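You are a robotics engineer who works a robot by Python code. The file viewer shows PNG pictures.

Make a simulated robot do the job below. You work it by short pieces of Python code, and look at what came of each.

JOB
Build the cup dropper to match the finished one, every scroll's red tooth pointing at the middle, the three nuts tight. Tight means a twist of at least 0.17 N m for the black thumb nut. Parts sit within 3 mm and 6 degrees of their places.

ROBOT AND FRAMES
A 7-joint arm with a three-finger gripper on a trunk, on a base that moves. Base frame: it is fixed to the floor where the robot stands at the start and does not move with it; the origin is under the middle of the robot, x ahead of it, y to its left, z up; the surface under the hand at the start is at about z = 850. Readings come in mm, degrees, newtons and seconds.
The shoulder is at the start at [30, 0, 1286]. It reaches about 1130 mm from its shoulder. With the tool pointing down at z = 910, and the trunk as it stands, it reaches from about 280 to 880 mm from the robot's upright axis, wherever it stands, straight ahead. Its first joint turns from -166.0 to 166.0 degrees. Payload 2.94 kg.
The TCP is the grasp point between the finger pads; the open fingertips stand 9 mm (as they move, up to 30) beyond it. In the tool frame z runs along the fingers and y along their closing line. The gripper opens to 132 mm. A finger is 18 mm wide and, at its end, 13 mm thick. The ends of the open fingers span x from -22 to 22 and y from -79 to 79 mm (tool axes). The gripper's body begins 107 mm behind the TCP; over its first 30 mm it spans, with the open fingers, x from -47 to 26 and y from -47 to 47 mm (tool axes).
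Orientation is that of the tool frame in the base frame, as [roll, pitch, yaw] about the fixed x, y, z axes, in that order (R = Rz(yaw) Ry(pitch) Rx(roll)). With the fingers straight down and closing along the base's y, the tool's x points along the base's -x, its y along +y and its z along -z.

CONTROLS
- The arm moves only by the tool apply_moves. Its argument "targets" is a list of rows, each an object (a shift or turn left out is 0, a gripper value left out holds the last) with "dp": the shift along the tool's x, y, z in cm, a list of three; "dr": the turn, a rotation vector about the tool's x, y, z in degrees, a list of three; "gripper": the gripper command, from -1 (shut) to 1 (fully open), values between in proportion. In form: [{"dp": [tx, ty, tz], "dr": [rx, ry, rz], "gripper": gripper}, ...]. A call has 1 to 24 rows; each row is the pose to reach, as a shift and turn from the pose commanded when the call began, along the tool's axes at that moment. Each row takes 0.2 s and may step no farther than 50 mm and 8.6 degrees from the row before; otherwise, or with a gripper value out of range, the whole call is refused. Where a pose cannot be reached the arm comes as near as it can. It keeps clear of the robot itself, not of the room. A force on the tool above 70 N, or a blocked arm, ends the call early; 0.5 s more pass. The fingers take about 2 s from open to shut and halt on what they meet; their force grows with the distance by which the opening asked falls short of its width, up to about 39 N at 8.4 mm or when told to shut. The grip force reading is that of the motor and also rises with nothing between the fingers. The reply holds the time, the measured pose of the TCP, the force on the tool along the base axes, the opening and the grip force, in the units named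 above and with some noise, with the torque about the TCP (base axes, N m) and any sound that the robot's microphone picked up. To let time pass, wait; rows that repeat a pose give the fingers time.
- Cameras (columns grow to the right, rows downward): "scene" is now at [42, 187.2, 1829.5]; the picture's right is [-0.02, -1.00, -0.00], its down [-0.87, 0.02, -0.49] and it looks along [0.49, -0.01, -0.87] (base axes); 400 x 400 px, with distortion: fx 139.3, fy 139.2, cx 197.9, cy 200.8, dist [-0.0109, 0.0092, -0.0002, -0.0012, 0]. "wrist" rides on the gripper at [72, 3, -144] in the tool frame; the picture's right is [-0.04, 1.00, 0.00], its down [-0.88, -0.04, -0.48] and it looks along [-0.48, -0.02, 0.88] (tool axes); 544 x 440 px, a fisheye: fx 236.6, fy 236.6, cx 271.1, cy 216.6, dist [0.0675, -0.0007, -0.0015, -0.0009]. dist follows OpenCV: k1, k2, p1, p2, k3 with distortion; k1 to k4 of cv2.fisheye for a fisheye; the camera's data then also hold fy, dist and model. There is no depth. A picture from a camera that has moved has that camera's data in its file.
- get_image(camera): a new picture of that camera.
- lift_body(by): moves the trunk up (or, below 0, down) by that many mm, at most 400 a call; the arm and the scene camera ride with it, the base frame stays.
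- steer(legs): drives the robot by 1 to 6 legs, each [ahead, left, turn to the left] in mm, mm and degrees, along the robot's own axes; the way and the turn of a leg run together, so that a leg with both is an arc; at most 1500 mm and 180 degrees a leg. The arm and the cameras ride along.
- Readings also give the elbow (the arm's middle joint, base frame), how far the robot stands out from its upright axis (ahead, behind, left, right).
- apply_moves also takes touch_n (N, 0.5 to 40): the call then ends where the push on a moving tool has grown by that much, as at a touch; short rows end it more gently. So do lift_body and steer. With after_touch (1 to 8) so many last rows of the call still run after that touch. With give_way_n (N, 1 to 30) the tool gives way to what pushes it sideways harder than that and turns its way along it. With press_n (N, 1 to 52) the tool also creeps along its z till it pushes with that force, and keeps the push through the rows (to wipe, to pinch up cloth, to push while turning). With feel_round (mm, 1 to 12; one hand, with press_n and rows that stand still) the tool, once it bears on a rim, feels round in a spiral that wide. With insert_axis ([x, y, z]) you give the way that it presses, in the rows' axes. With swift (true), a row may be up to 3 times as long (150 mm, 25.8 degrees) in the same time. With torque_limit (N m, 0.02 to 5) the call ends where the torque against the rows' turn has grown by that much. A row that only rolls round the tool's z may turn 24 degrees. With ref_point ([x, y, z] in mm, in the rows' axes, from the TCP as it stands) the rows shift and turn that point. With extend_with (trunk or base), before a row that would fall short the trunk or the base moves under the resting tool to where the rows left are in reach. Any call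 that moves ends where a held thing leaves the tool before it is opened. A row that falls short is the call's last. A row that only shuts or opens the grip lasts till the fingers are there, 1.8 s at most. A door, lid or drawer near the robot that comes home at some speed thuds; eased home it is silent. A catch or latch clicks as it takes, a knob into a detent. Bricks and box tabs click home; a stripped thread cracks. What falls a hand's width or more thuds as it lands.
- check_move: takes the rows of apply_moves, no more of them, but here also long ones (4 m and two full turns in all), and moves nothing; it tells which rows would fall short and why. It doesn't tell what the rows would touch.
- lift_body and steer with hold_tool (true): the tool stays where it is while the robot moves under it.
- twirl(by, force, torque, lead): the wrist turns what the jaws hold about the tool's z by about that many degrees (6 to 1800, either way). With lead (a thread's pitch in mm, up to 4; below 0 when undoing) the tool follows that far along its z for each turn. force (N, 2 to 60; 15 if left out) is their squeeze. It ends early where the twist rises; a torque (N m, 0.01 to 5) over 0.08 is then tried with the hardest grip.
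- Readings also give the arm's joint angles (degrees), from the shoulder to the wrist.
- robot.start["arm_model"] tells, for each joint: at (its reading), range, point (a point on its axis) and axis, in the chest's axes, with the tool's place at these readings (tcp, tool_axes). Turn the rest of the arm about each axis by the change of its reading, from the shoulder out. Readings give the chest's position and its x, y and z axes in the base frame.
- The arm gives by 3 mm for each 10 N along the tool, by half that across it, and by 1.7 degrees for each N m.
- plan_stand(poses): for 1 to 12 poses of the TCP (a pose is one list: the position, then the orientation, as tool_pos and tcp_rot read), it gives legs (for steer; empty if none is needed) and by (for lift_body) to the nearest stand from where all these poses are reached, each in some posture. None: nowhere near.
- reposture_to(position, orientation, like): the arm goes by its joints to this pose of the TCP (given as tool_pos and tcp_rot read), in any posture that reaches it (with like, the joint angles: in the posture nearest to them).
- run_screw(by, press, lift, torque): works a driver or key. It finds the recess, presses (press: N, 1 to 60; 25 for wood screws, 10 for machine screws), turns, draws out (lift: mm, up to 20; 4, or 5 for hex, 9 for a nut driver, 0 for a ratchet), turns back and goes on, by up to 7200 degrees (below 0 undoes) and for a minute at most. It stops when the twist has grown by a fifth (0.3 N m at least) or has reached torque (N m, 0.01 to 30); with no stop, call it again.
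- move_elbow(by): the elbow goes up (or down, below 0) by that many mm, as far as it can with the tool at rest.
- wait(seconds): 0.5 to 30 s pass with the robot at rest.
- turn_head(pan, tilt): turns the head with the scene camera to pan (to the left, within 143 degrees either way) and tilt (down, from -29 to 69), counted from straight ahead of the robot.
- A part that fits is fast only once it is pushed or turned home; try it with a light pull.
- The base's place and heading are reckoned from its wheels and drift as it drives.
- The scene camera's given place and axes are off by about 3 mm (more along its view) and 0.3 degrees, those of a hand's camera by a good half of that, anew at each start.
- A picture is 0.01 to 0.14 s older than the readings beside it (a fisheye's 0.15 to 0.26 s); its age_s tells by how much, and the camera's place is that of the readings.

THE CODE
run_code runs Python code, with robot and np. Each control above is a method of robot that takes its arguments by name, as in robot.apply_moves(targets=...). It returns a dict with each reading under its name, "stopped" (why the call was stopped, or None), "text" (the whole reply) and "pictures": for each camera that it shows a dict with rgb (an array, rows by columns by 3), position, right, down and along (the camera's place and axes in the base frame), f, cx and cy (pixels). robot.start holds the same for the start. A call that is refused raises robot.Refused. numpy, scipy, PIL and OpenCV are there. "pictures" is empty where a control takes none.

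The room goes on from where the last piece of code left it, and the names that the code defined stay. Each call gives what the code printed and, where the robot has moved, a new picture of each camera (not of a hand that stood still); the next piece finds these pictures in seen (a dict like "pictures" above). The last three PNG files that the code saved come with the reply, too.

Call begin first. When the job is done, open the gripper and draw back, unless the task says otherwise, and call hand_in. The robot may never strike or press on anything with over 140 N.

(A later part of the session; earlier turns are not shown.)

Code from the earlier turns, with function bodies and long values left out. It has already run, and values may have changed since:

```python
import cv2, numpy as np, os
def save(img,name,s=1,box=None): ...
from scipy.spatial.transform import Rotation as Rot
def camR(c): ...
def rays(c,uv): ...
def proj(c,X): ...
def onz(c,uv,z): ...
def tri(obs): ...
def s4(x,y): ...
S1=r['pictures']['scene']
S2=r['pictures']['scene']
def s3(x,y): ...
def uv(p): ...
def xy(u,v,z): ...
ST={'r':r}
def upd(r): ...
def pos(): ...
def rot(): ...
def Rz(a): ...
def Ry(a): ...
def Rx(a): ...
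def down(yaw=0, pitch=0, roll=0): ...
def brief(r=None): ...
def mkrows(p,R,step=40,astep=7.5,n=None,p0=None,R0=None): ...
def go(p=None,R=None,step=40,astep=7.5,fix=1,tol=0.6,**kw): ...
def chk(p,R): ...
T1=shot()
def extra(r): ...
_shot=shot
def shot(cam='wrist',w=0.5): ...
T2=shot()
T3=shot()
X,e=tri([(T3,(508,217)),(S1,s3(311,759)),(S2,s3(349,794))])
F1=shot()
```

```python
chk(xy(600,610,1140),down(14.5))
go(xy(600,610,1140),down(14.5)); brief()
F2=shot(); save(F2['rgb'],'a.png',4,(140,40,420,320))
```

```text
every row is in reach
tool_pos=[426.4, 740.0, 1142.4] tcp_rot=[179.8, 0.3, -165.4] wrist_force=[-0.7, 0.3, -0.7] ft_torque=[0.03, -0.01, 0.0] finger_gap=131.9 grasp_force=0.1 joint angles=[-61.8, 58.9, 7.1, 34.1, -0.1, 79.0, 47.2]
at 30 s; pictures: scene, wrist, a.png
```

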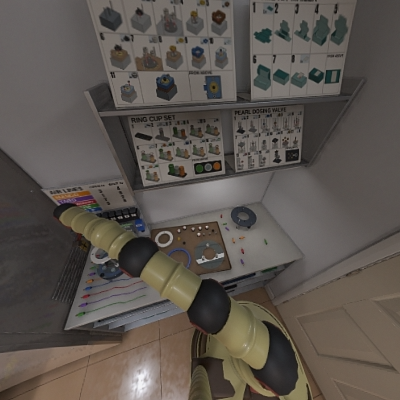

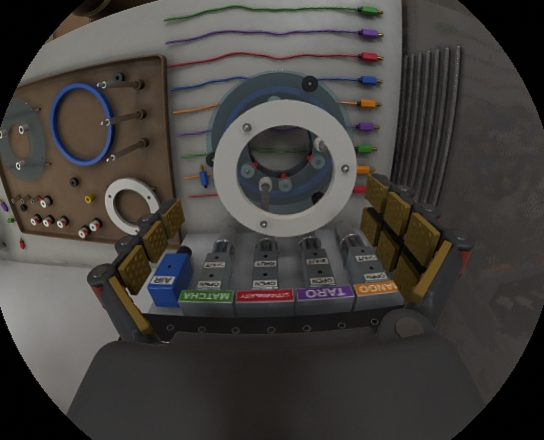

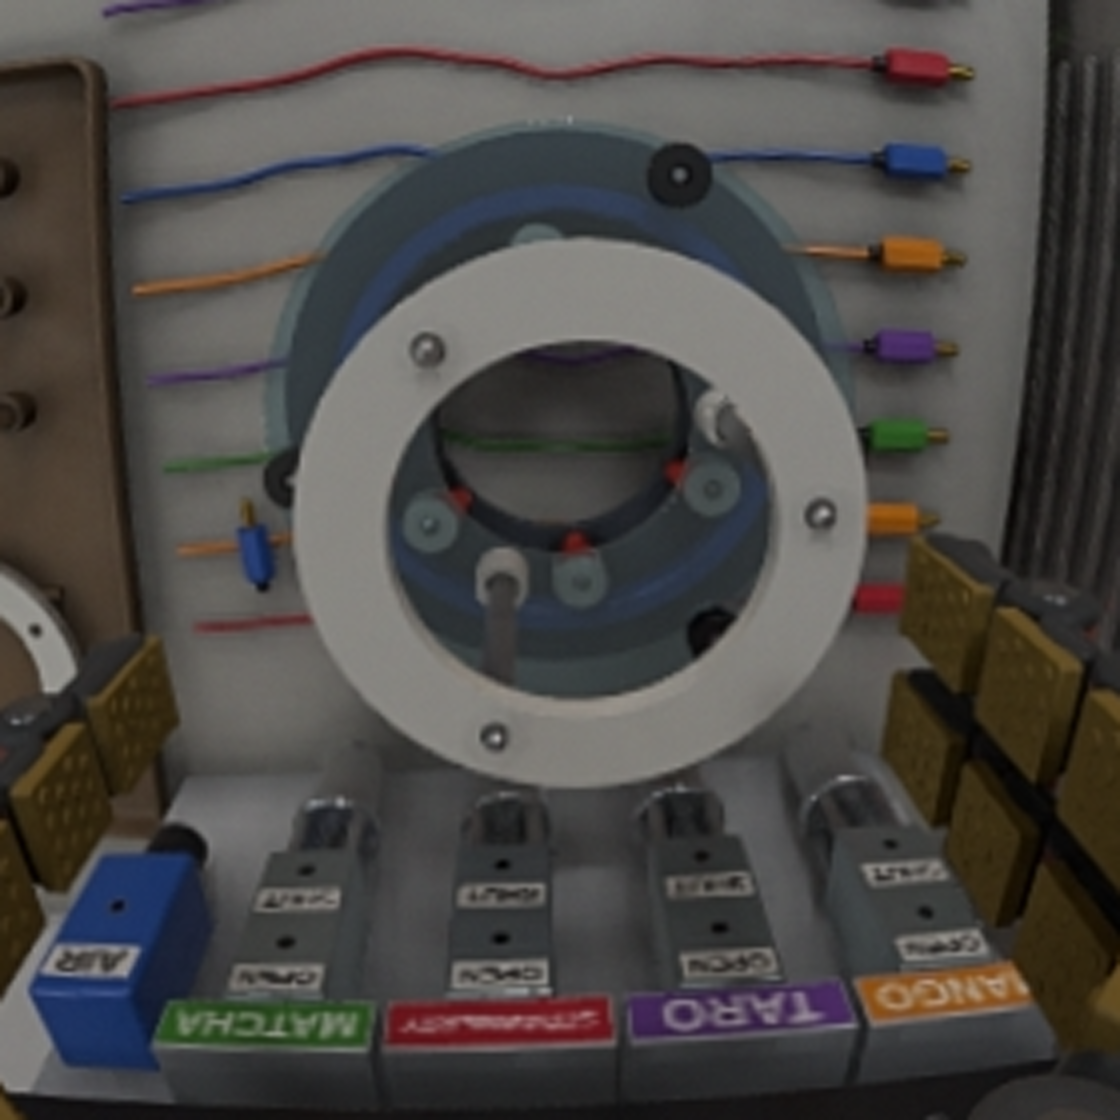

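```python
go(xy(520,610,1140),down(14.5)); F3=shot()
go(xy(420,610,1140),down(14.5)); 
go(xy(420,610,1020),down(14.5,-10)); F4=shot(); brief()
chk(xy(430,610,940),down(14.5,-45))
go(xy(430,610,940),down(14.5,-45)); F5=shot(); brief()
save(F3['rgb'],'a.png',4,(140,90,420,340))
save(F4['rgb'],'b.png',4,(140,110,420,360))
save(F5['rgb'],'c.png',4,(120,80,420,340))
```

```text
tool_pos=[255.5, 695.1, 1020.7] tcp_rot=[-179.9, 10.0, -165.2] wrist_force=[0.6, -0.1, -0.6] ft_torque=[0.02, 0.01, 0.01] finger_gap=131.9 grasp_force=0.1 joint angles=[-75.3, 36.4, 28.4, 64.4, -12.1, 46.1, 68.7]
would fall short: row 2 (row 2: the arm would meet the robot's body; short by 21.0 mm and 9.0 degrees; no clear posture reaches the last pose from here; it does with the base -71.0 mm ahead and 71.0 to the left; it does with the tool turned by [-4.0, 15.0, 0.0] degrees about the base axes; with extend_with the robot looks for a place from which the rows are in reach)
  > out of reach, approached as far as the arm can: row 4 (row 4: the arm would meet the robot's body; short by 5.0 mm and 2.0 degrees) | stops so far: 1 | stopped in row 4: the arm was blocked (arm near the robot's body); the commanded pose is now the measured one
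tool_pos=[258.5, 698.0, 985.5] tcp_rot=[-179.9, 24.1, -166.0] wrist_force=[-0.5, 0.4, -0.1] ft_torque=[-0.04, -0.01, -0.03] finger_gap=131.9 grasp_force=0.1 joint angles=[-79.7, 33.7, 33.9, 66.2, -34.7, 41.0, 91.3]
at 38 s; pictures: scene, wrist, a.png, b.png, c.png
```

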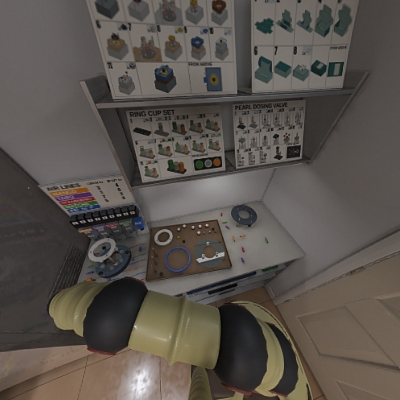

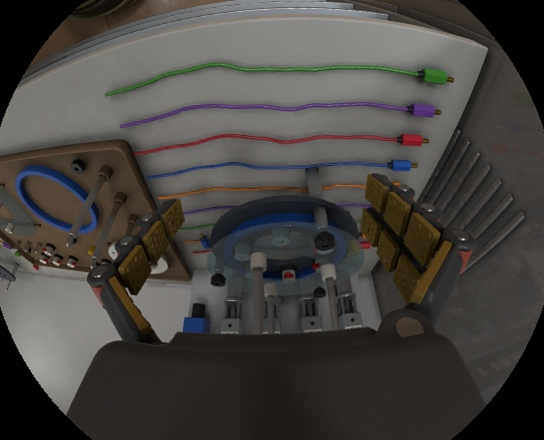

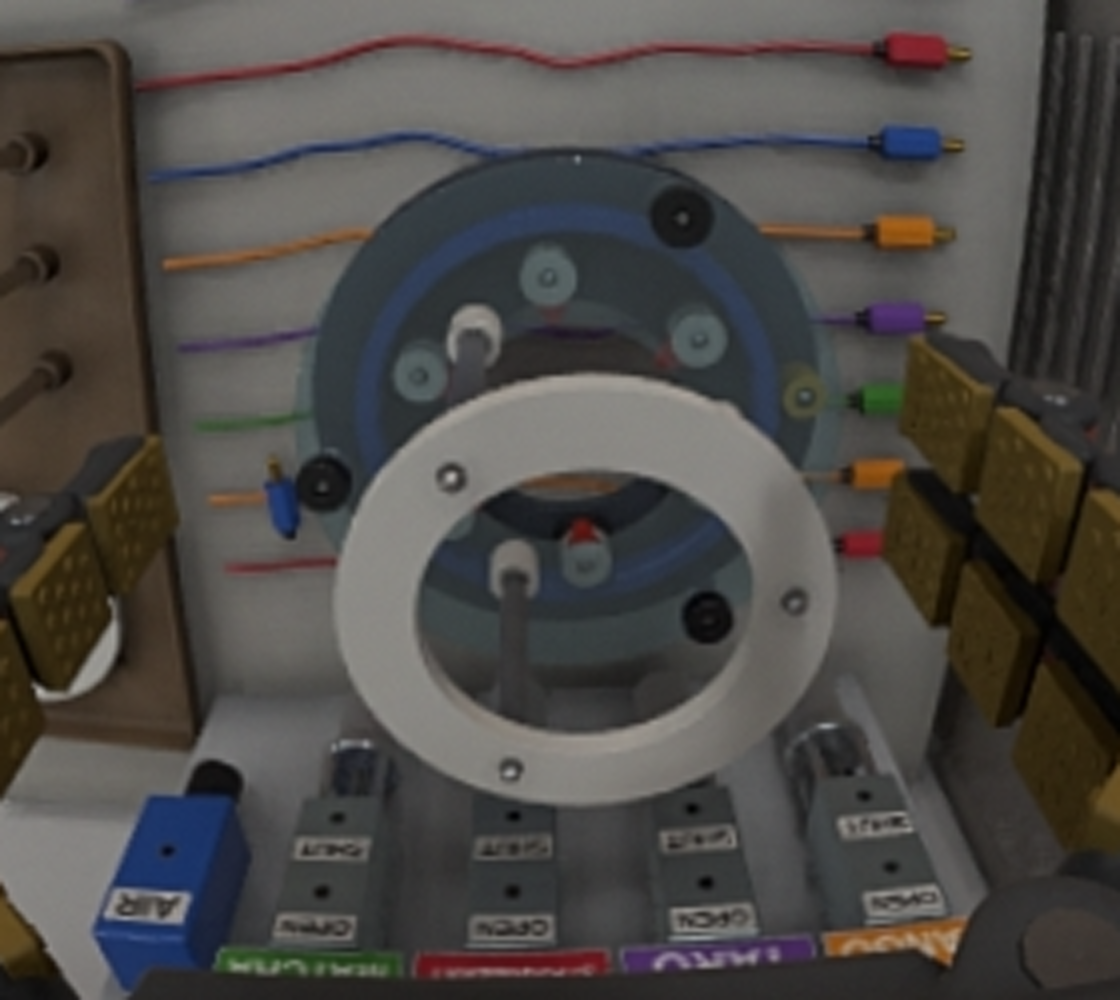

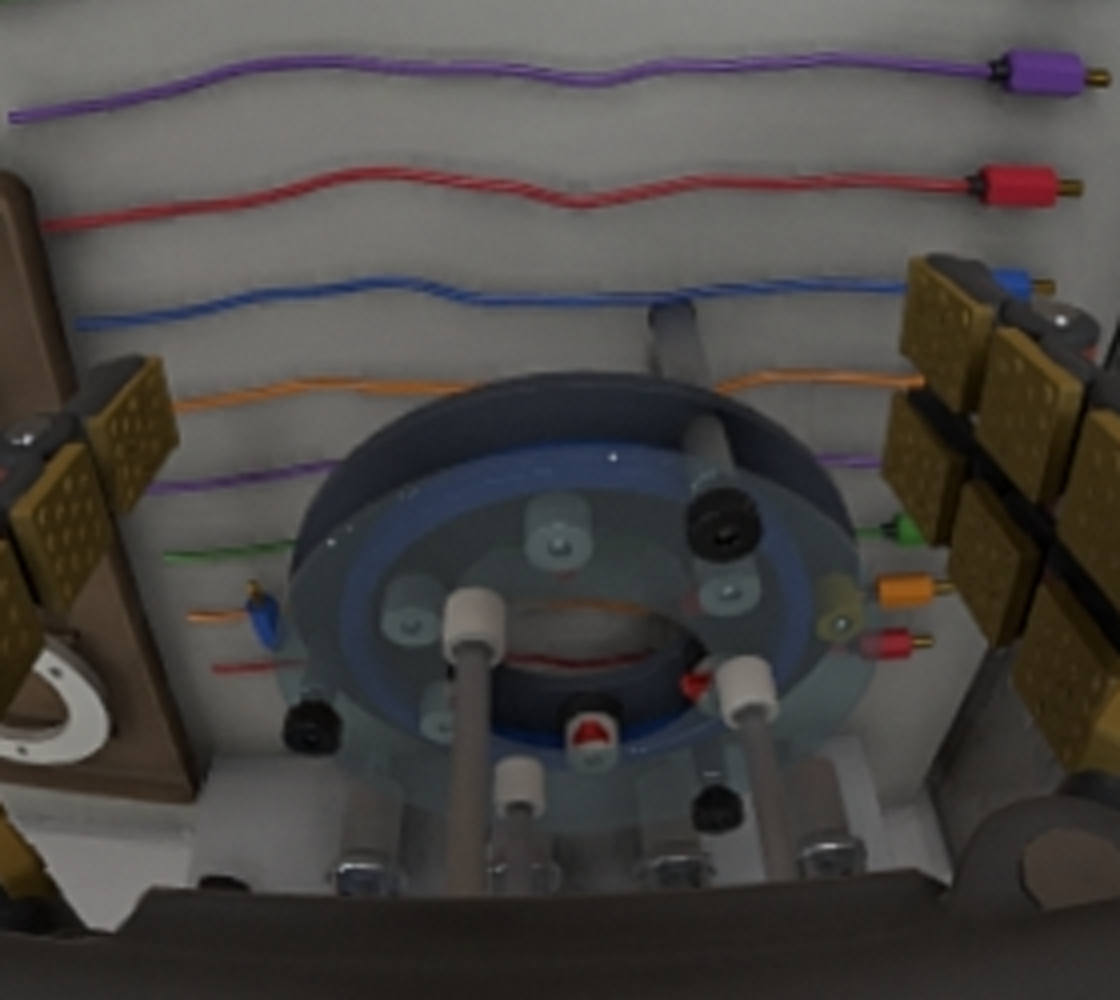

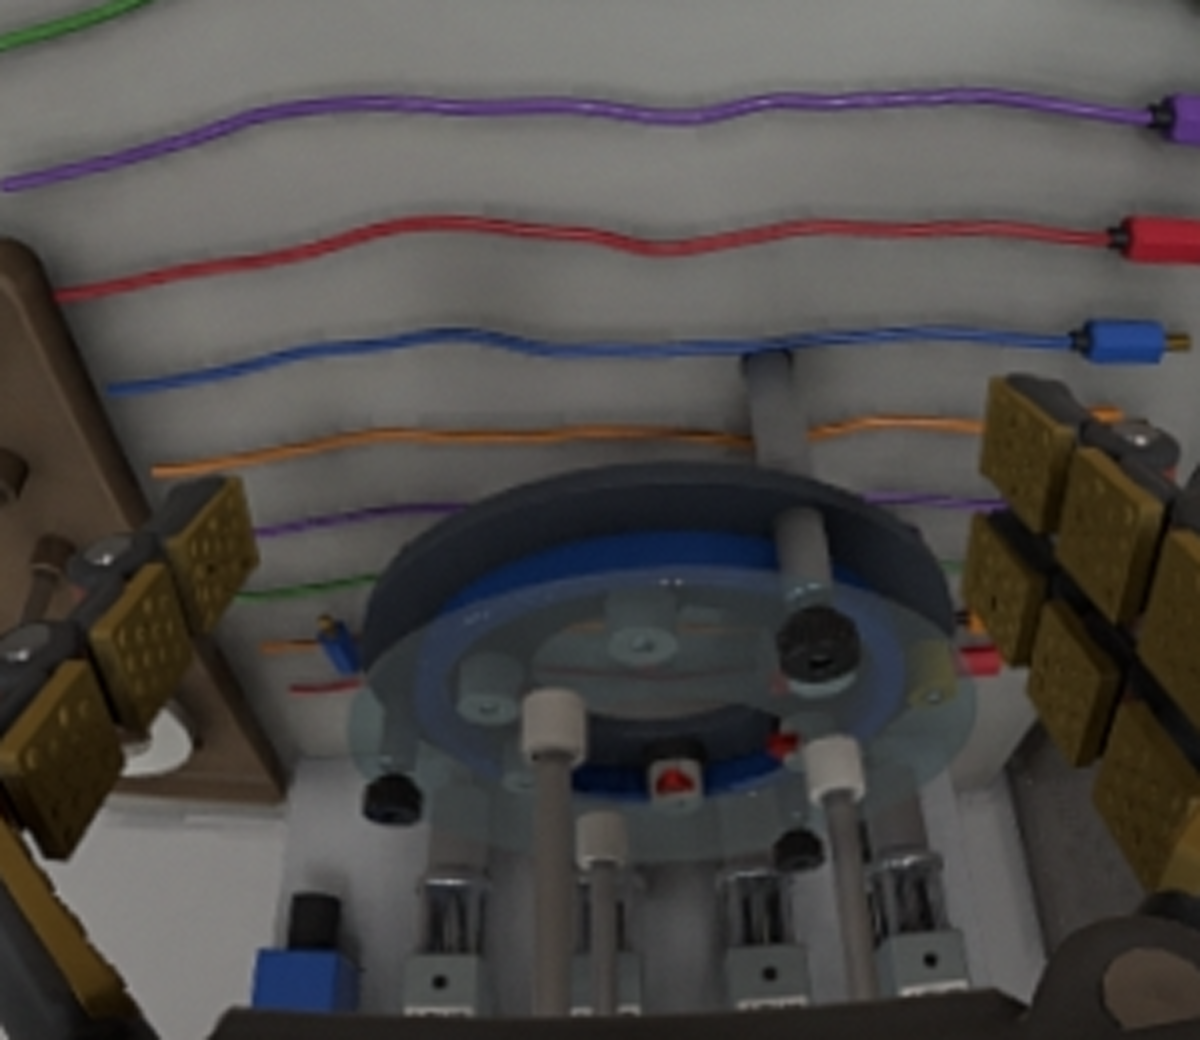

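```python
def ok(p,R):
    rows=mkrows(p,R,step=60,astep=12)
    if len(rows)>24: rows=mkrows(p,R,n=24)
    t=robot.check_move(targets=rows)['text']
    if 'every row is in reach' in t: return True
    print('NOT OK',np.round(p),t); return False
def sgo(p=None,R=None,**kw):
    p=pos() if p is None else np.asarray(p,float); R=rot() if R is None else R
    if not ok(p,R): raise RuntimeError('unreachable')
    return go(p,R,**kw)
sgo(xy(420,610,1030),down(14.5,-10))
for yaw,pit in [(40,-40),(50,-45),(60,-45)]:
    d=Rz(yaw)@np.array([1,0,0]); p=xy(583,612,950)-150*d
    print(yaw,uv(p),uv(p+down(yaw,pit)@np.array([72,0,-144])),ok(p,down(yaw,pit)))
```

```text
> stops so far: 1
  > stops so far: 1
40 [447.61 547.42 950.  ] [ 314.29  483.83 1014.03] True
50 [460.88 524.89 950.  ] [ 336.54  436.2  1000.91] True
60 [477.86 505.01 950.  ] [ 370.81  396.07 1000.91] True
at 40 s; pictures: scene, wrist
```

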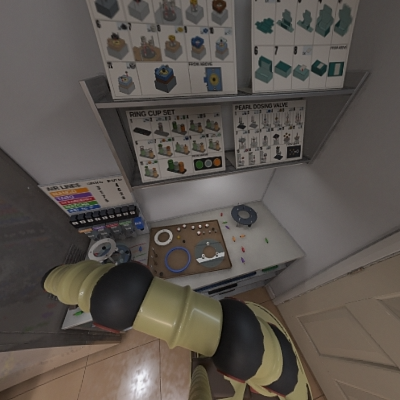

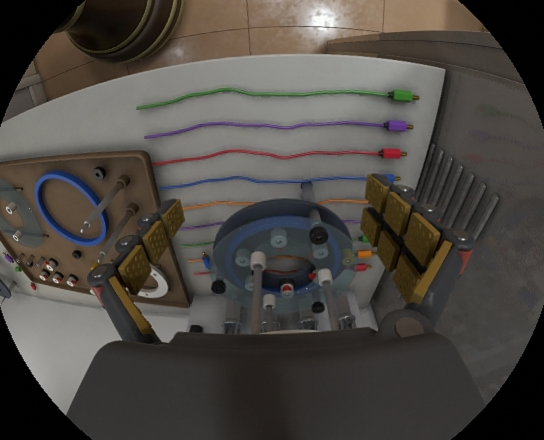

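```python
def s2(x,y): return ((x+.5)/2-.5,(y+.5)/2-.5)
def extra(r):
    keys=('t:','tool_pos','tcp_rot','wrist_force','ft_torque','finger_gap','grasp_force','joint angles','elbow','trunk travel','robot x','stands out','chest','head pan','at ','joints allow','stops so far')
    return ' | '.join(l for l in r['text'].split('\n') if l.strip() and not l.startswith(keys))
for a,b in [((843,139),(399,221)),((822,258),(401,301)),((790,358),(405,375))]:
    X,e=tri([(T2,s2(*a)),(F1,s2(*b))]); print(uv(X),e)
sgo(xy(430,560,1020),down(43,-30))
sgo(xy(450,545,935),down(43,-50)); F6=shot(); brief()
save(F6['rgb'][::-1,::-1],'a.png',4,(130,100,430,340))
```

```text
[476.69 376.27 974.51] [0.24, 0.16]
[532.11 370.44 974.43] [0.41, 0.28]
[586.48 363.56 970.21] [2.0, 1.36]
tool_pos=[302.4, 640.6, 933.6] tcp_rot=[-179.9, 50.1, -137.1] wrist_force=[0.6, -0.2, -0.9] ft_torque=[-0.01, 0.02, 0.04] finger_gap=131.9 grasp_force=0.0 joint angles=[-76.5, 5.6, 89.9, 49.8, -110.6, 27.1, 136.1]
at 45 s; pictures: scene, wrist, a.png
```

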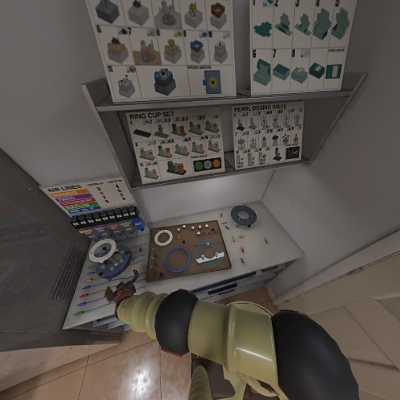

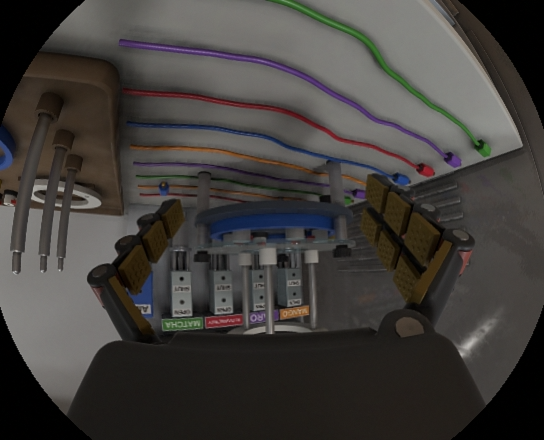

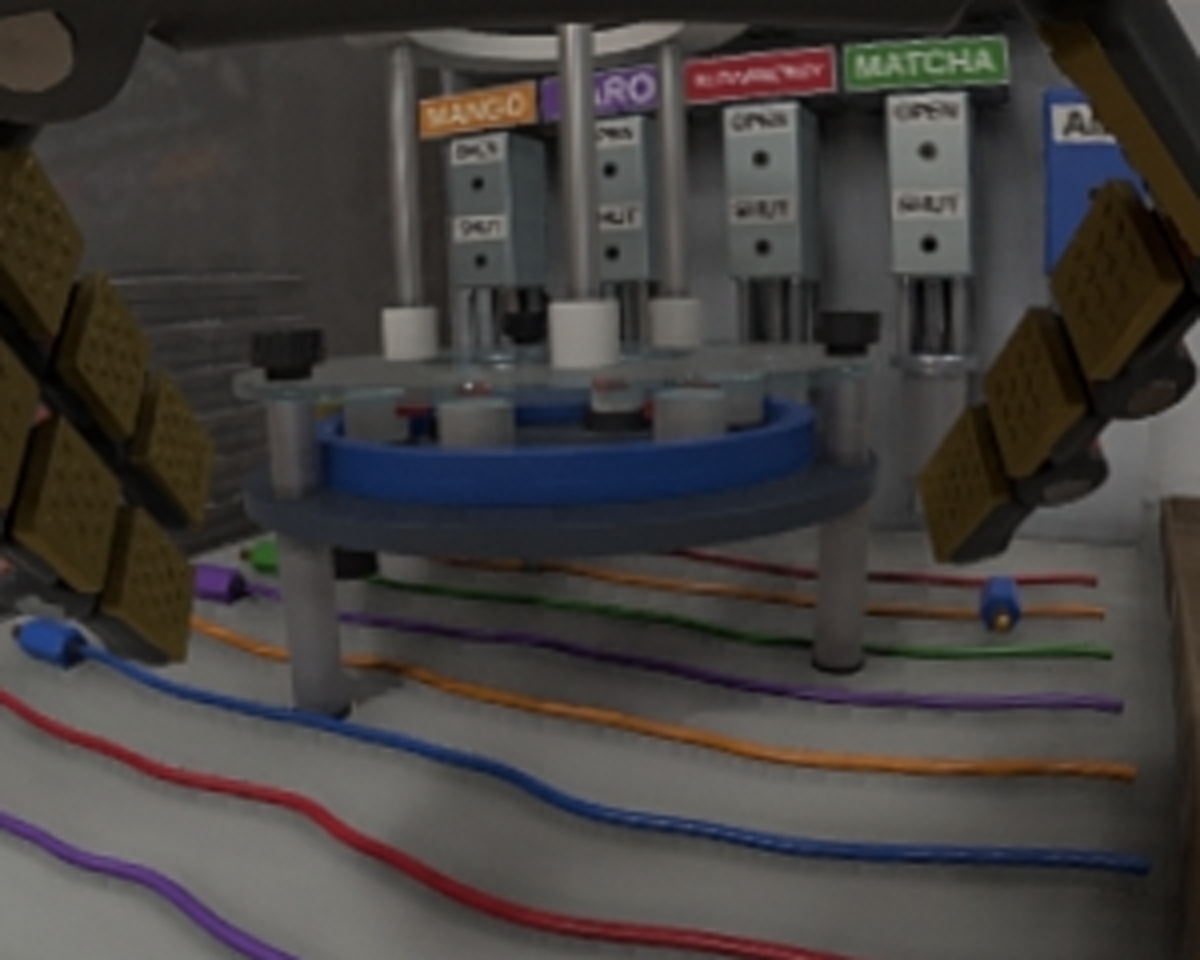

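```python
def sc(x,y,s,o): return ((x+.5)/s-.5+o[0],(y+.5)/s-.5+o[1])
f2=lambda x,y:(F2,sc(x,y,4,(140,40))); f3=lambda x,y:(F3,sc(x,y,4,(140,90))); f4=lambda x,y:(F4,sc(x,y,4,(140,110))); f5=lambda x,y:(F5,sc(x,y,4,(120,80))); f1=lambda x,y:(F1,s2(x,y))
M={}
for n,o in dict(nutA=[f2(679,174),f3(682,217),f4(724,535),f5(818,660),f1(802,261)],nutB=[f3(322,484),f4(311,735),f1(622,385)],nutC=[f3(708,617),f4(716,815)],
  sA=[f3(547,277),f4(559,546),f5(642,648),f1(733,287)],sB=[f3(419,376),f4(411,626),f5(488,709),f1(667,331)],sC=[f2(430,526),f1(672,402)],sD=[f2(581,582),f3(586,565),f4(592,760)],sF=[f3(699,341),f4(729,594),f1(794,319)],
  yel=[f3(804,397),f4(841,624),f5(933,697)],rA=[f2(428,348),f3(451,477)],rB=[f2(496,736),f3(511,770)],rC=[f2(821,514),f3(794,602),f1(889,430)]).items():
    X,e=tri(o); M[n]=uv(X); print(n,M[n],e)
cm=(M['nutA']+M['nutB']+M['nutC'])/3; print(cm)
for n,p in M.items(): d=p-cm; print(n,round(np.hypot(*d[:2]),1),round(np.degrees(np.arctan2(d[1],d[0])),1),round(p[2],1))
sgo(xy(430,560,1020),down(43,-30))
sgo(xy(430,560,1100),down(30,0)); brief()
```

```text
nutA [509.72 660.72 966.3 ] [0.38, 0.9, 0.93, 1.15, 0.43]
nutB [605.91 526.76 965.08] [0.87, 0.42, 0.57]
nutC [671.09 676.52 966.72] [0.5, 0.51]
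sA [535.13 615.48 944.09] [0.6, 0.27, 0.55, 0.32]
sB [571.29 564.94 943.49] [0.69, 0.74, 0.57, 0.44]
sC [631.19 571.73 946.2 ] [0.17, 0.15]
sD [656.14 627.61 946.8 ] [0.08, 0.48, 0.46]
sF [560.33 671.76 945.15] [0.46, 0.42, 0.19]
yel [587.25 716.41 938.52] [0.48, 0.37, 0.65]
rA [ 549.77  589.4  1076.62] [0.17, 0.15]
rB [ 646.42  599.02 1077.31] [0.34, 0.29]
rC [ 590.85  677.77 1077.1 ] [0.71, 0.52, 0.97]
[595.57 621.33 966.04]
nutA 94.5 155.4 966.3
nutB 95.1 -83.8 965.1
nutC 93.5 36.2 966.7
sA 60.7 -174.5 944.1
sB 61.4 -113.3 943.5
sC 61.1 -54.3 946.2
sD 60.9 5.9 946.8
sF 61.5 124.9 945.2
yel 95.4 95.0 938.5
rA 55.8 -145.1 1076.6
rB 55.5 -23.7 1077.3
rC 56.6 94.8 1077.1
tool_pos=[274.8, 650.7, 1100.5] tcp_rot=[179.8, -0.1, -150.3] wrist_force=[0.0, -0.5, 0.1] ft_torque=[-0.01, 0.0, 0.0] finger_gap=131.9 grasp_force=0.2 joint angles=[-69.3, 33.5, 16.6, 74.5, 0.2, 55.0, 39.4]
at 49 s; pictures: scene, wrist
```

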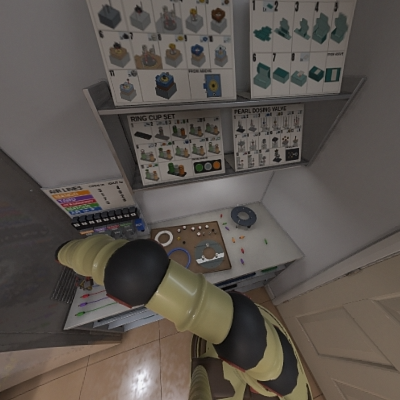

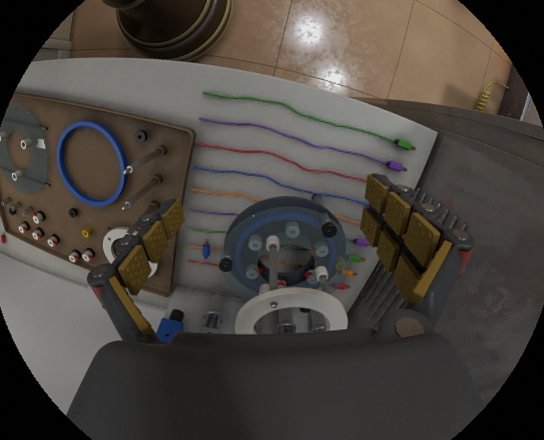

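```python
AM=robot.start['arm_model']
def fk(r=None,q=None):
    r=r or ST['r']; q=r['joint angles'] if q is None else q
    T=np.eye(4); pts=[]
    for i in range(7):
        a=np.array(AM['axis'][i]); a=a/np.linalg.norm(a); p=np.array(AM['point'][i])
        pts.append((T@np.r_[p,1])[:3])
        R=Rot.from_rotvec(a*np.radians(q[i]-AM['at'][i])).as_matrix()
        Ti=np.eye(4); Ti[:3,:3]=R; Ti[:3,3]=p-R@p; T=T@Ti
    pts.append((T@np.r_[AM['tcp'],1])[:3])
    C=np.array(r['chest axes']).T
    return np.array(pts)@C.T+np.array(r['chest position'])
def clear():
    P_=fk(); out=1e9
    for a,b in [(2,3),(3,4),(4,5),(5,6)]:
        for t in np.linspace(0,1,20):
            p=uv(P_[a]*(1-t)+P_[b]*t); out=min(out,np.hypot(max(0,670-p[0]),max(0,1380-p[2])))
    return round(out)
sgo(xy(480,250,1100),down(14.5)); 
sgo(xy(500,-100,1100),down(14.5)); 
sgo(xy(560,-378,1010),down(14.5)); brief(); print(np.array([uv(p) for p in fk()]),clear())
B1=shot(); save(B1['rgb'],'a.png',4,(140,150,420,360))
```

```text
tool_pos=[635.2, -224.5, 1012.7] tcp_rot=[-180.0, 0.1, -165.6] wrist_force=[0.3, -1.0, 0.5] ft_torque=[0.0, -0.03, -0.04] finger_gap=131.9 grasp_force=0.0 joint angles=[20.5, 31.4, 24.8, 80.5, 0.2, 43.0, -35.1]
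[[  32.31   -6.99 1096.57]
 [  32.58   -7.09 1274.57]
 [ 128.36  -73.95 1465.19]
 [ 299.67 -193.79 1554.65]
 [ 398.52 -263.12 1486.79]
 [ 555.78 -373.44 1282.22]
 [ 556.08 -373.52 1212.22]
 [ 556.8  -373.67 1014.21]] 150
at 62 s; pictures: scene, wrist, a.png
```

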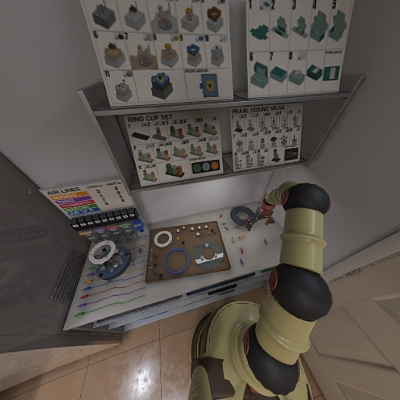

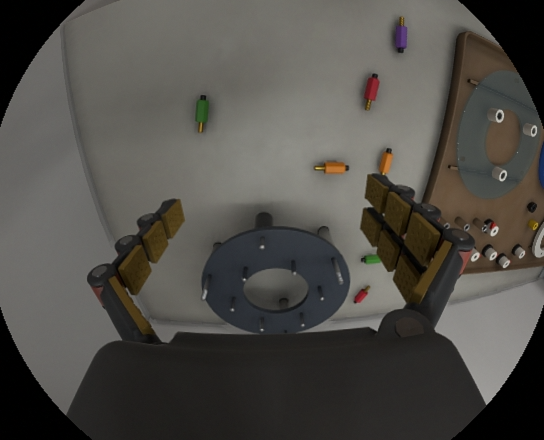

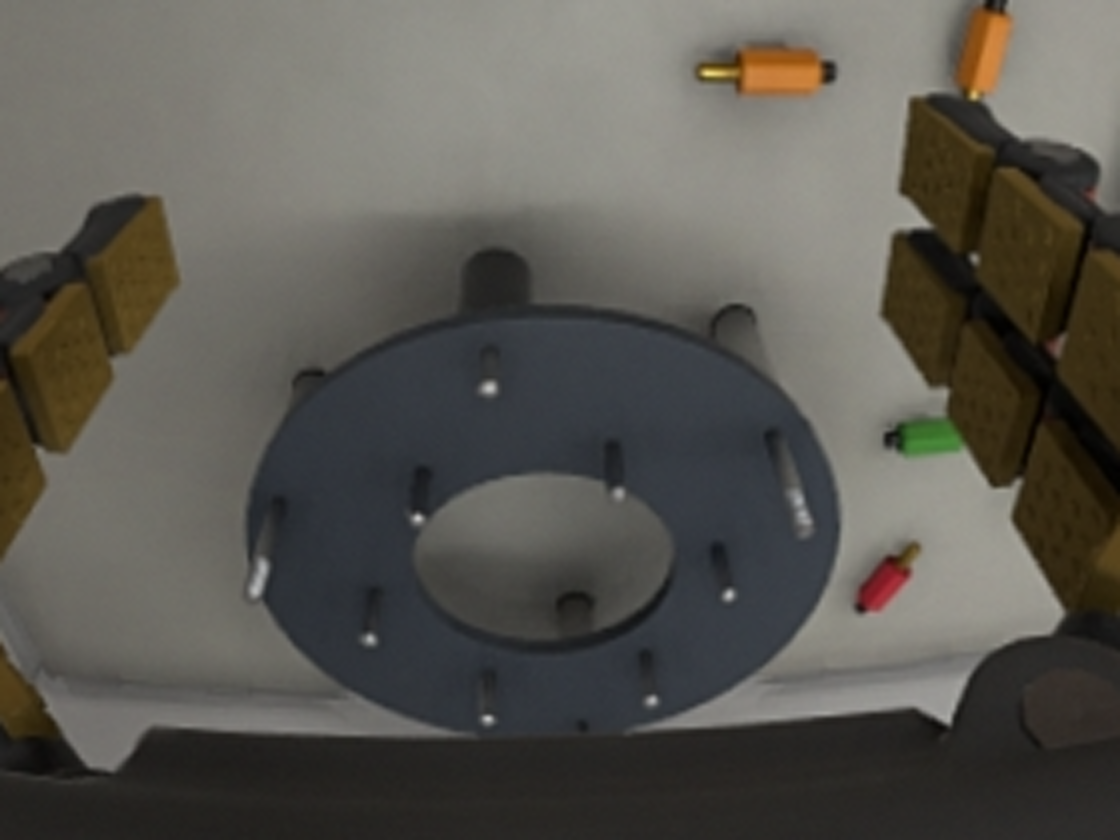

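```python
B=[B1]
for p in [(640,-300,1010),(640,-450,1010),(690,-378,1000)]:
    sgo(xy(*p),down(14.5)); B.append(shot()); brief(); print(clear())
save(B[1]['rgb'],'a.png',4,(60,110,340,340));save(B[2]['rgb'],'b.png',4,(200,110,480,340));save(B[3]['rgb'],'c.png',4,(140,90,420,340))
```

```text
tool_pos=[695.2, -130.9, 1008.8] tcp_rot=[179.7, 0.1, -165.7] wrist_force=[0.4, 0.2, 0.1] ft_torque=[0.0, -0.02, 0.04] finger_gap=131.9 grasp_force=0.0 joint angles=[11.3, 35.7, 23.0, 75.2, 0.5, 45.8, -26.0]
93
tool_pos=[732.7, -275.1, 1009.1] tcp_rot=[-179.8, -0.1, -165.6] wrist_force=[0.4, 0.0, -0.2] ft_torque=[-0.02, 0.02, 0.03] finger_gap=131.9 grasp_force=0.0 joint angles=[21.5, 47.3, 17.0, 60.7, -0.1, 54.7, -35.9]
97
tool_pos=[763.1, -191.4, 999.3] tcp_rot=[179.8, 0.2, -165.6] wrist_force=[0.1, -0.3, -0.2] ft_torque=[-0.03, -0.04, 0.0] finger_gap=131.9 grasp_force=0.0 joint angles=[14.9, 48.5, 17.1, 59.7, 0.4, 54.2, -29.5]
74
at 70 s; pictures: scene, wrist, a.png, b.png, c.png
```

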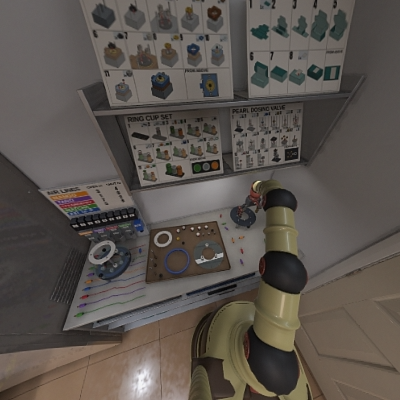

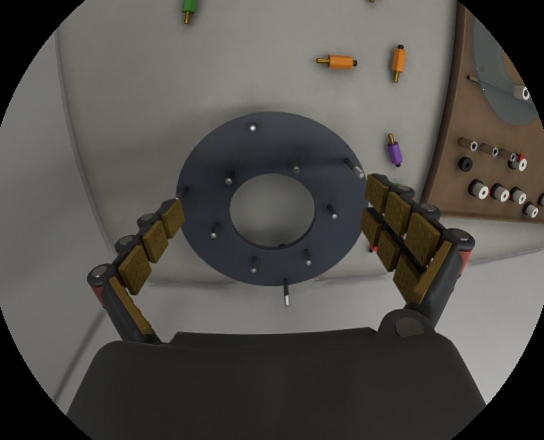

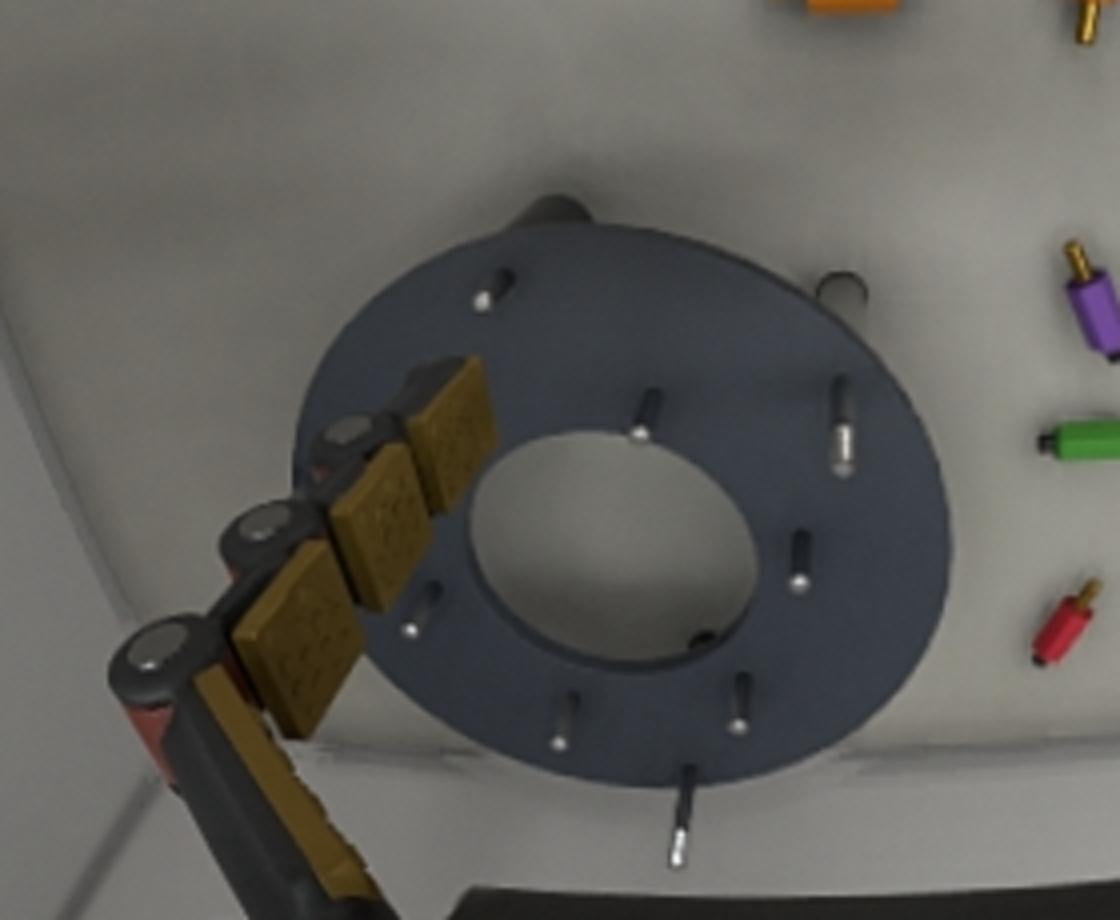

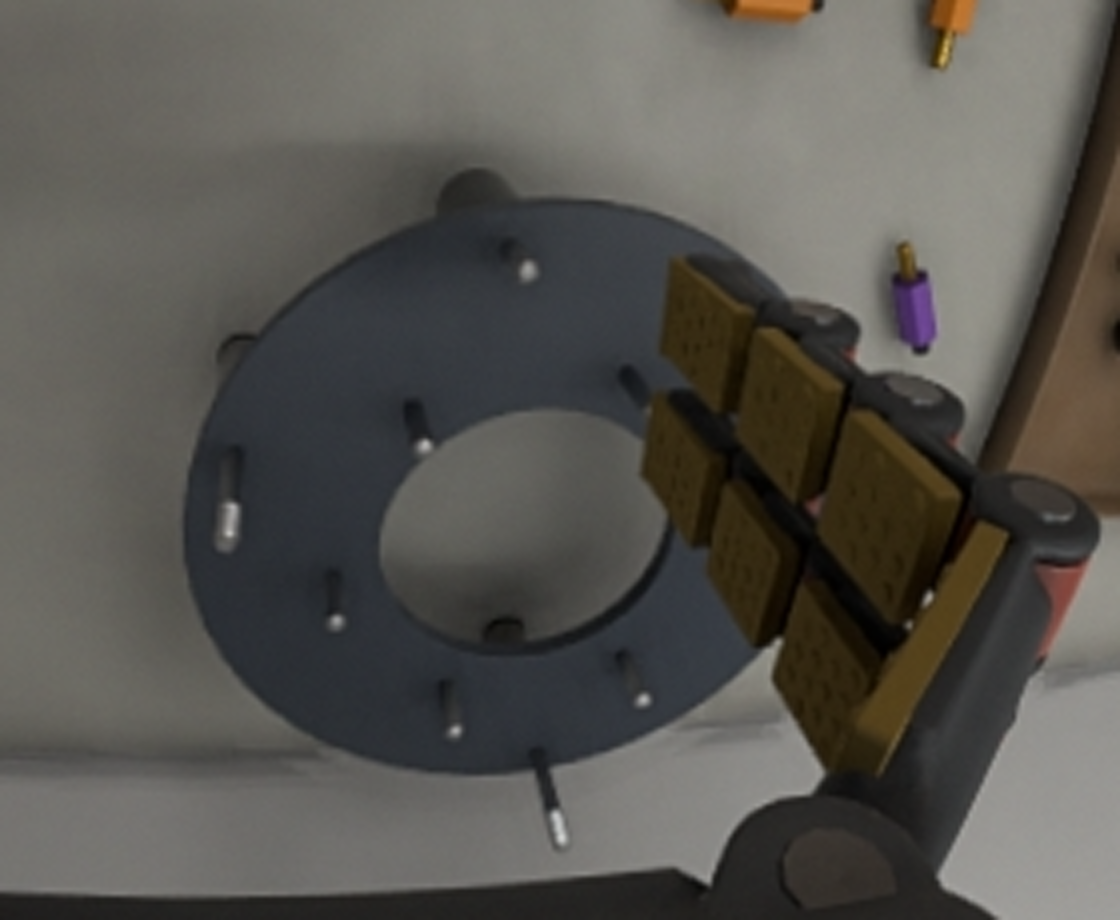

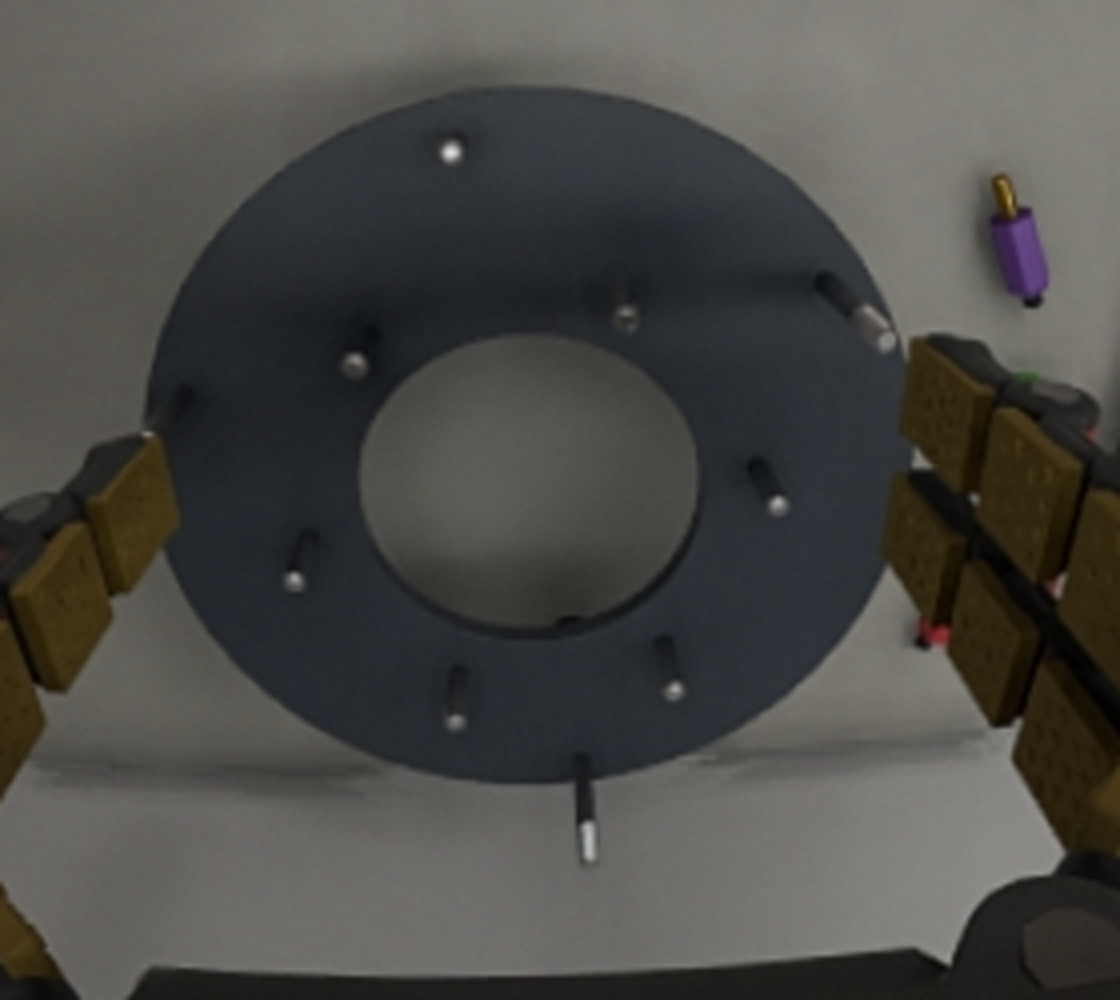

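```python
b0=lambda x,y:(B[0],sc(x,y,4,(140,150))); b1=lambda x,y:(B[1],sc(x,y,4,(60,110))); b2=lambda x,y:(B[2],sc(x,y,4,(200,110))); b3=lambda x,y:(B[3],sc(x,y,4,(140,90)))
BO=dict(mot=[b0(488,386),b1(483,300),b2(528,269),b3(451,152)],
 p1=[b0(617,492),b1(640,432),b3(625,318)],p2=[b0(729,594),b1(799,581),b3(778,504)],p3=[b0(652,700),b1(738,725),b2(643,699),b3(674,690)],
 p4=[b0(487,718),b1(559,742),b2(454,731),b3(455,720)],p5=[b0(369,638),b1(411,629),b2(336,622),b3(294,580)],p6=[b0(417,517),b2(424,445),b3(354,365)],
 sL=[b0(804,531),b1(843,468),b3(884,342)],sR=[b0(254,595),b2(227,545)],sB=[b1(677,863),b2(561,844),b3(589,859)],
 footL=[b0(772,436),b1(840,384),b3(824,281)],footB=[b1(688,770),b2(539,753),b3(582,760)],footR=[b0(279,503),b2(234,455),b3(186,394)])
BP={}
for n,o in BO.items():
    X,e=tri(o); BP[n]=uv(X); print(n,BP[n],e)
cb=np.mean([BP['p%d'%i] for i in range(1,7)],0); print(cb)
for n,p in BP.items(): d=p-cb; print(n,round(np.hypot(*d[:2]),1),round(np.degrees(np.arctan2(d[1],d[0])),1),round(p[2],1))
sgo(xy(540,-378,1010),down(14.5))
```

```text
mot [ 643.51 -391.99  936.79] [1.07, 1.39, 0.4, 1.43]
p1 [ 681.19 -355.67  941.08] [0.86, 1.29, 1.37]
p2 [ 729.29 -317.71  942.45] [1.02, 1.09, 1.01]
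p3 [ 786.29 -341.4   942.46] [0.88, 0.84, 0.34, 0.94]
p4 [ 795.37 -402.81  941.48] [0.62, 0.72, 0.24, 0.81]
p5 [ 746.47 -440.43  941.75] [0.71, 0.92, 0.12, 1.03]
p6 [ 691.08 -416.91  938.26] [0.26, 0.51, 0.81]
sL [ 680.84 -303.35  962.98] [1.01, 1.19, 1.03]
sR [ 706.5  -468.48  957.4 ] [0.4, 0.5]
sB [ 833.   -366.59  962.2 ] [0.29, 0.41, 0.66]
footL [ 679.51 -303.9   920.45] [0.99, 1.1, 0.85]
footB [ 829.8  -366.85  923.54] [0.37, 0.43, 0.83]
footR [ 704.15 -468.47  916.57] [0.2, 0.27, 0.23]
[ 738.28 -379.16  941.25]
mot 95.6 -172.3 936.8
p1 61.7 157.6 941.1
p2 62.1 98.3 942.5
p3 61.1 38.2 942.5
p4 61.8 -22.5 941.5
p5 61.8 -82.4 941.7
p6 60.4 -141.3 938.3
sL 95.1 127.2 963.0
sR 94.8 -109.6 957.4
sB 95.5 7.6 962.2
footL 95.5 128.0 920.4
footB 92.3 7.7 923.5
footR 95.6 -110.9 916.6
at 73 s; pictures: scene, wrist
```

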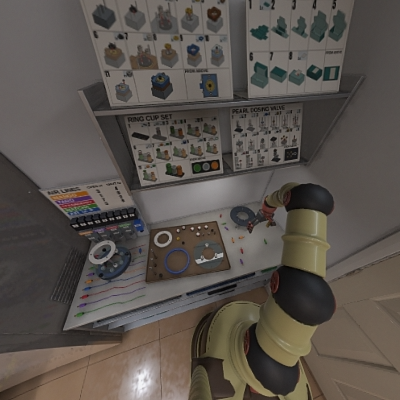

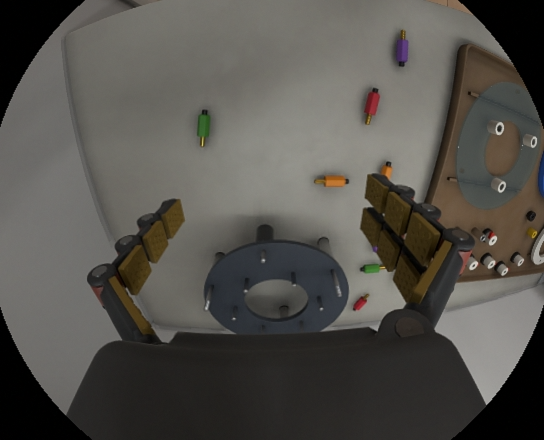

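```python
sgo(xy(480,-200,1120),down(14.5))
sgo(xy(470,-50,1130),down(0)); brief()
d=xy(3,-215,0)-np.array([1.7,2.4,0])
r=upd(robot.steer(legs=[[float(d[0]),float(d[1]),0],[0,0,14.6]])); print(r['text'])
```

```text
tool_pos=[467.6, 68.0, 1127.3] tcp_rot=[179.6, 0.1, 179.6] wrist_force=[0.5, 0.2, 0.2] ft_torque=[0.01, 0.01, 0.0] finger_gap=131.9 grasp_force=0.2 joint angles=[-8.5, -1.9, 30.0, 111.0, 0.7, 40.6, 8.3]
t: 81.2
tool_pos: [491.2, -28.8, 1127.7]
tcp_rot: [179.5, 0.1, -166.1]
wrist_force: [-0.7, 0.1, -0.4]
ft_torque: [0.02, 0.02, 0.01]
finger_gap: 131.9
grasp_force: 0.1
joint angles: [-8.5, -1.9, 30.0, 111.0, 0.7, 40.6, 8.3]
elbow: [207.8, -149.0, 1686.4]
trunk travel left (down, up): [-346.0, 194.0]
robot x, y, heading: [53.8, -206.1, 14.2]
stands out: [524.0, 283.0, 273.0, 270.0]
chest position: [59.6, -206.4, 1281.2]
chest axes: [[0.969, 0.2469, -0.0036], [-0.2469, 0.969, -0.0008], [0.0033, 0.0017, 1.0]]
head pan, tilt: [0.0, 45.1]
stops so far: 1
at 81 s; pictures: scene, wrist
```

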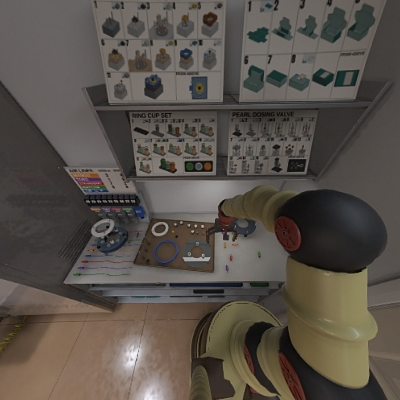

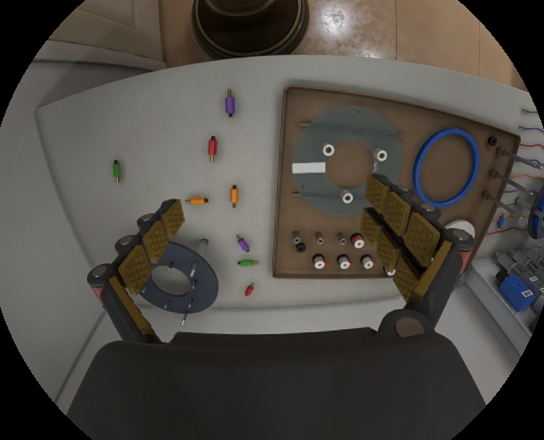

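```python
Sa=shot('scene')
r=upd(robot.lift_body(by=-180,hold_tool=True)); print(r['text'])
Sb=shot('scene')
save(Sa['rgb'],'a.png',4,(60,60,360,300)); save(Sb['rgb'],'b.png',4,(40,20,340,280))
```

```text
t: 85.3
tool_pos: [490.9, -27.9, 1129.0]
tcp_rot: [179.5, 0.2, -166.1]
wrist_force: [0.7, -0.3, -0.2]
ft_torque: [0.0, 0.0, 0.0]
finger_gap: 131.9
grasp_force: 0.1
joint angles: [-8.5, -10.7, 22.5, 103.1, 0.5, 64.6, 8.6]
elbow: [126.2, -180.8, 1533.9]
trunk travel left (down, up): [-166.0, 374.0]
robot x, y, heading: [53.9, -206.1, 14.2]
stands out: [518.0, 283.0, 273.0, 270.0]
chest position: [57.9, -206.5, 1103.4]
chest axes: [[0.9692, 0.2463, -0.0028], [-0.2463, 0.9692, -0.0013], [0.0024, 0.002, 1.0]]
head pan, tilt: [0.0, 45.1]
stops so far: 1
at 86 s; pictures: scene, wrist, a.png, b.png
```

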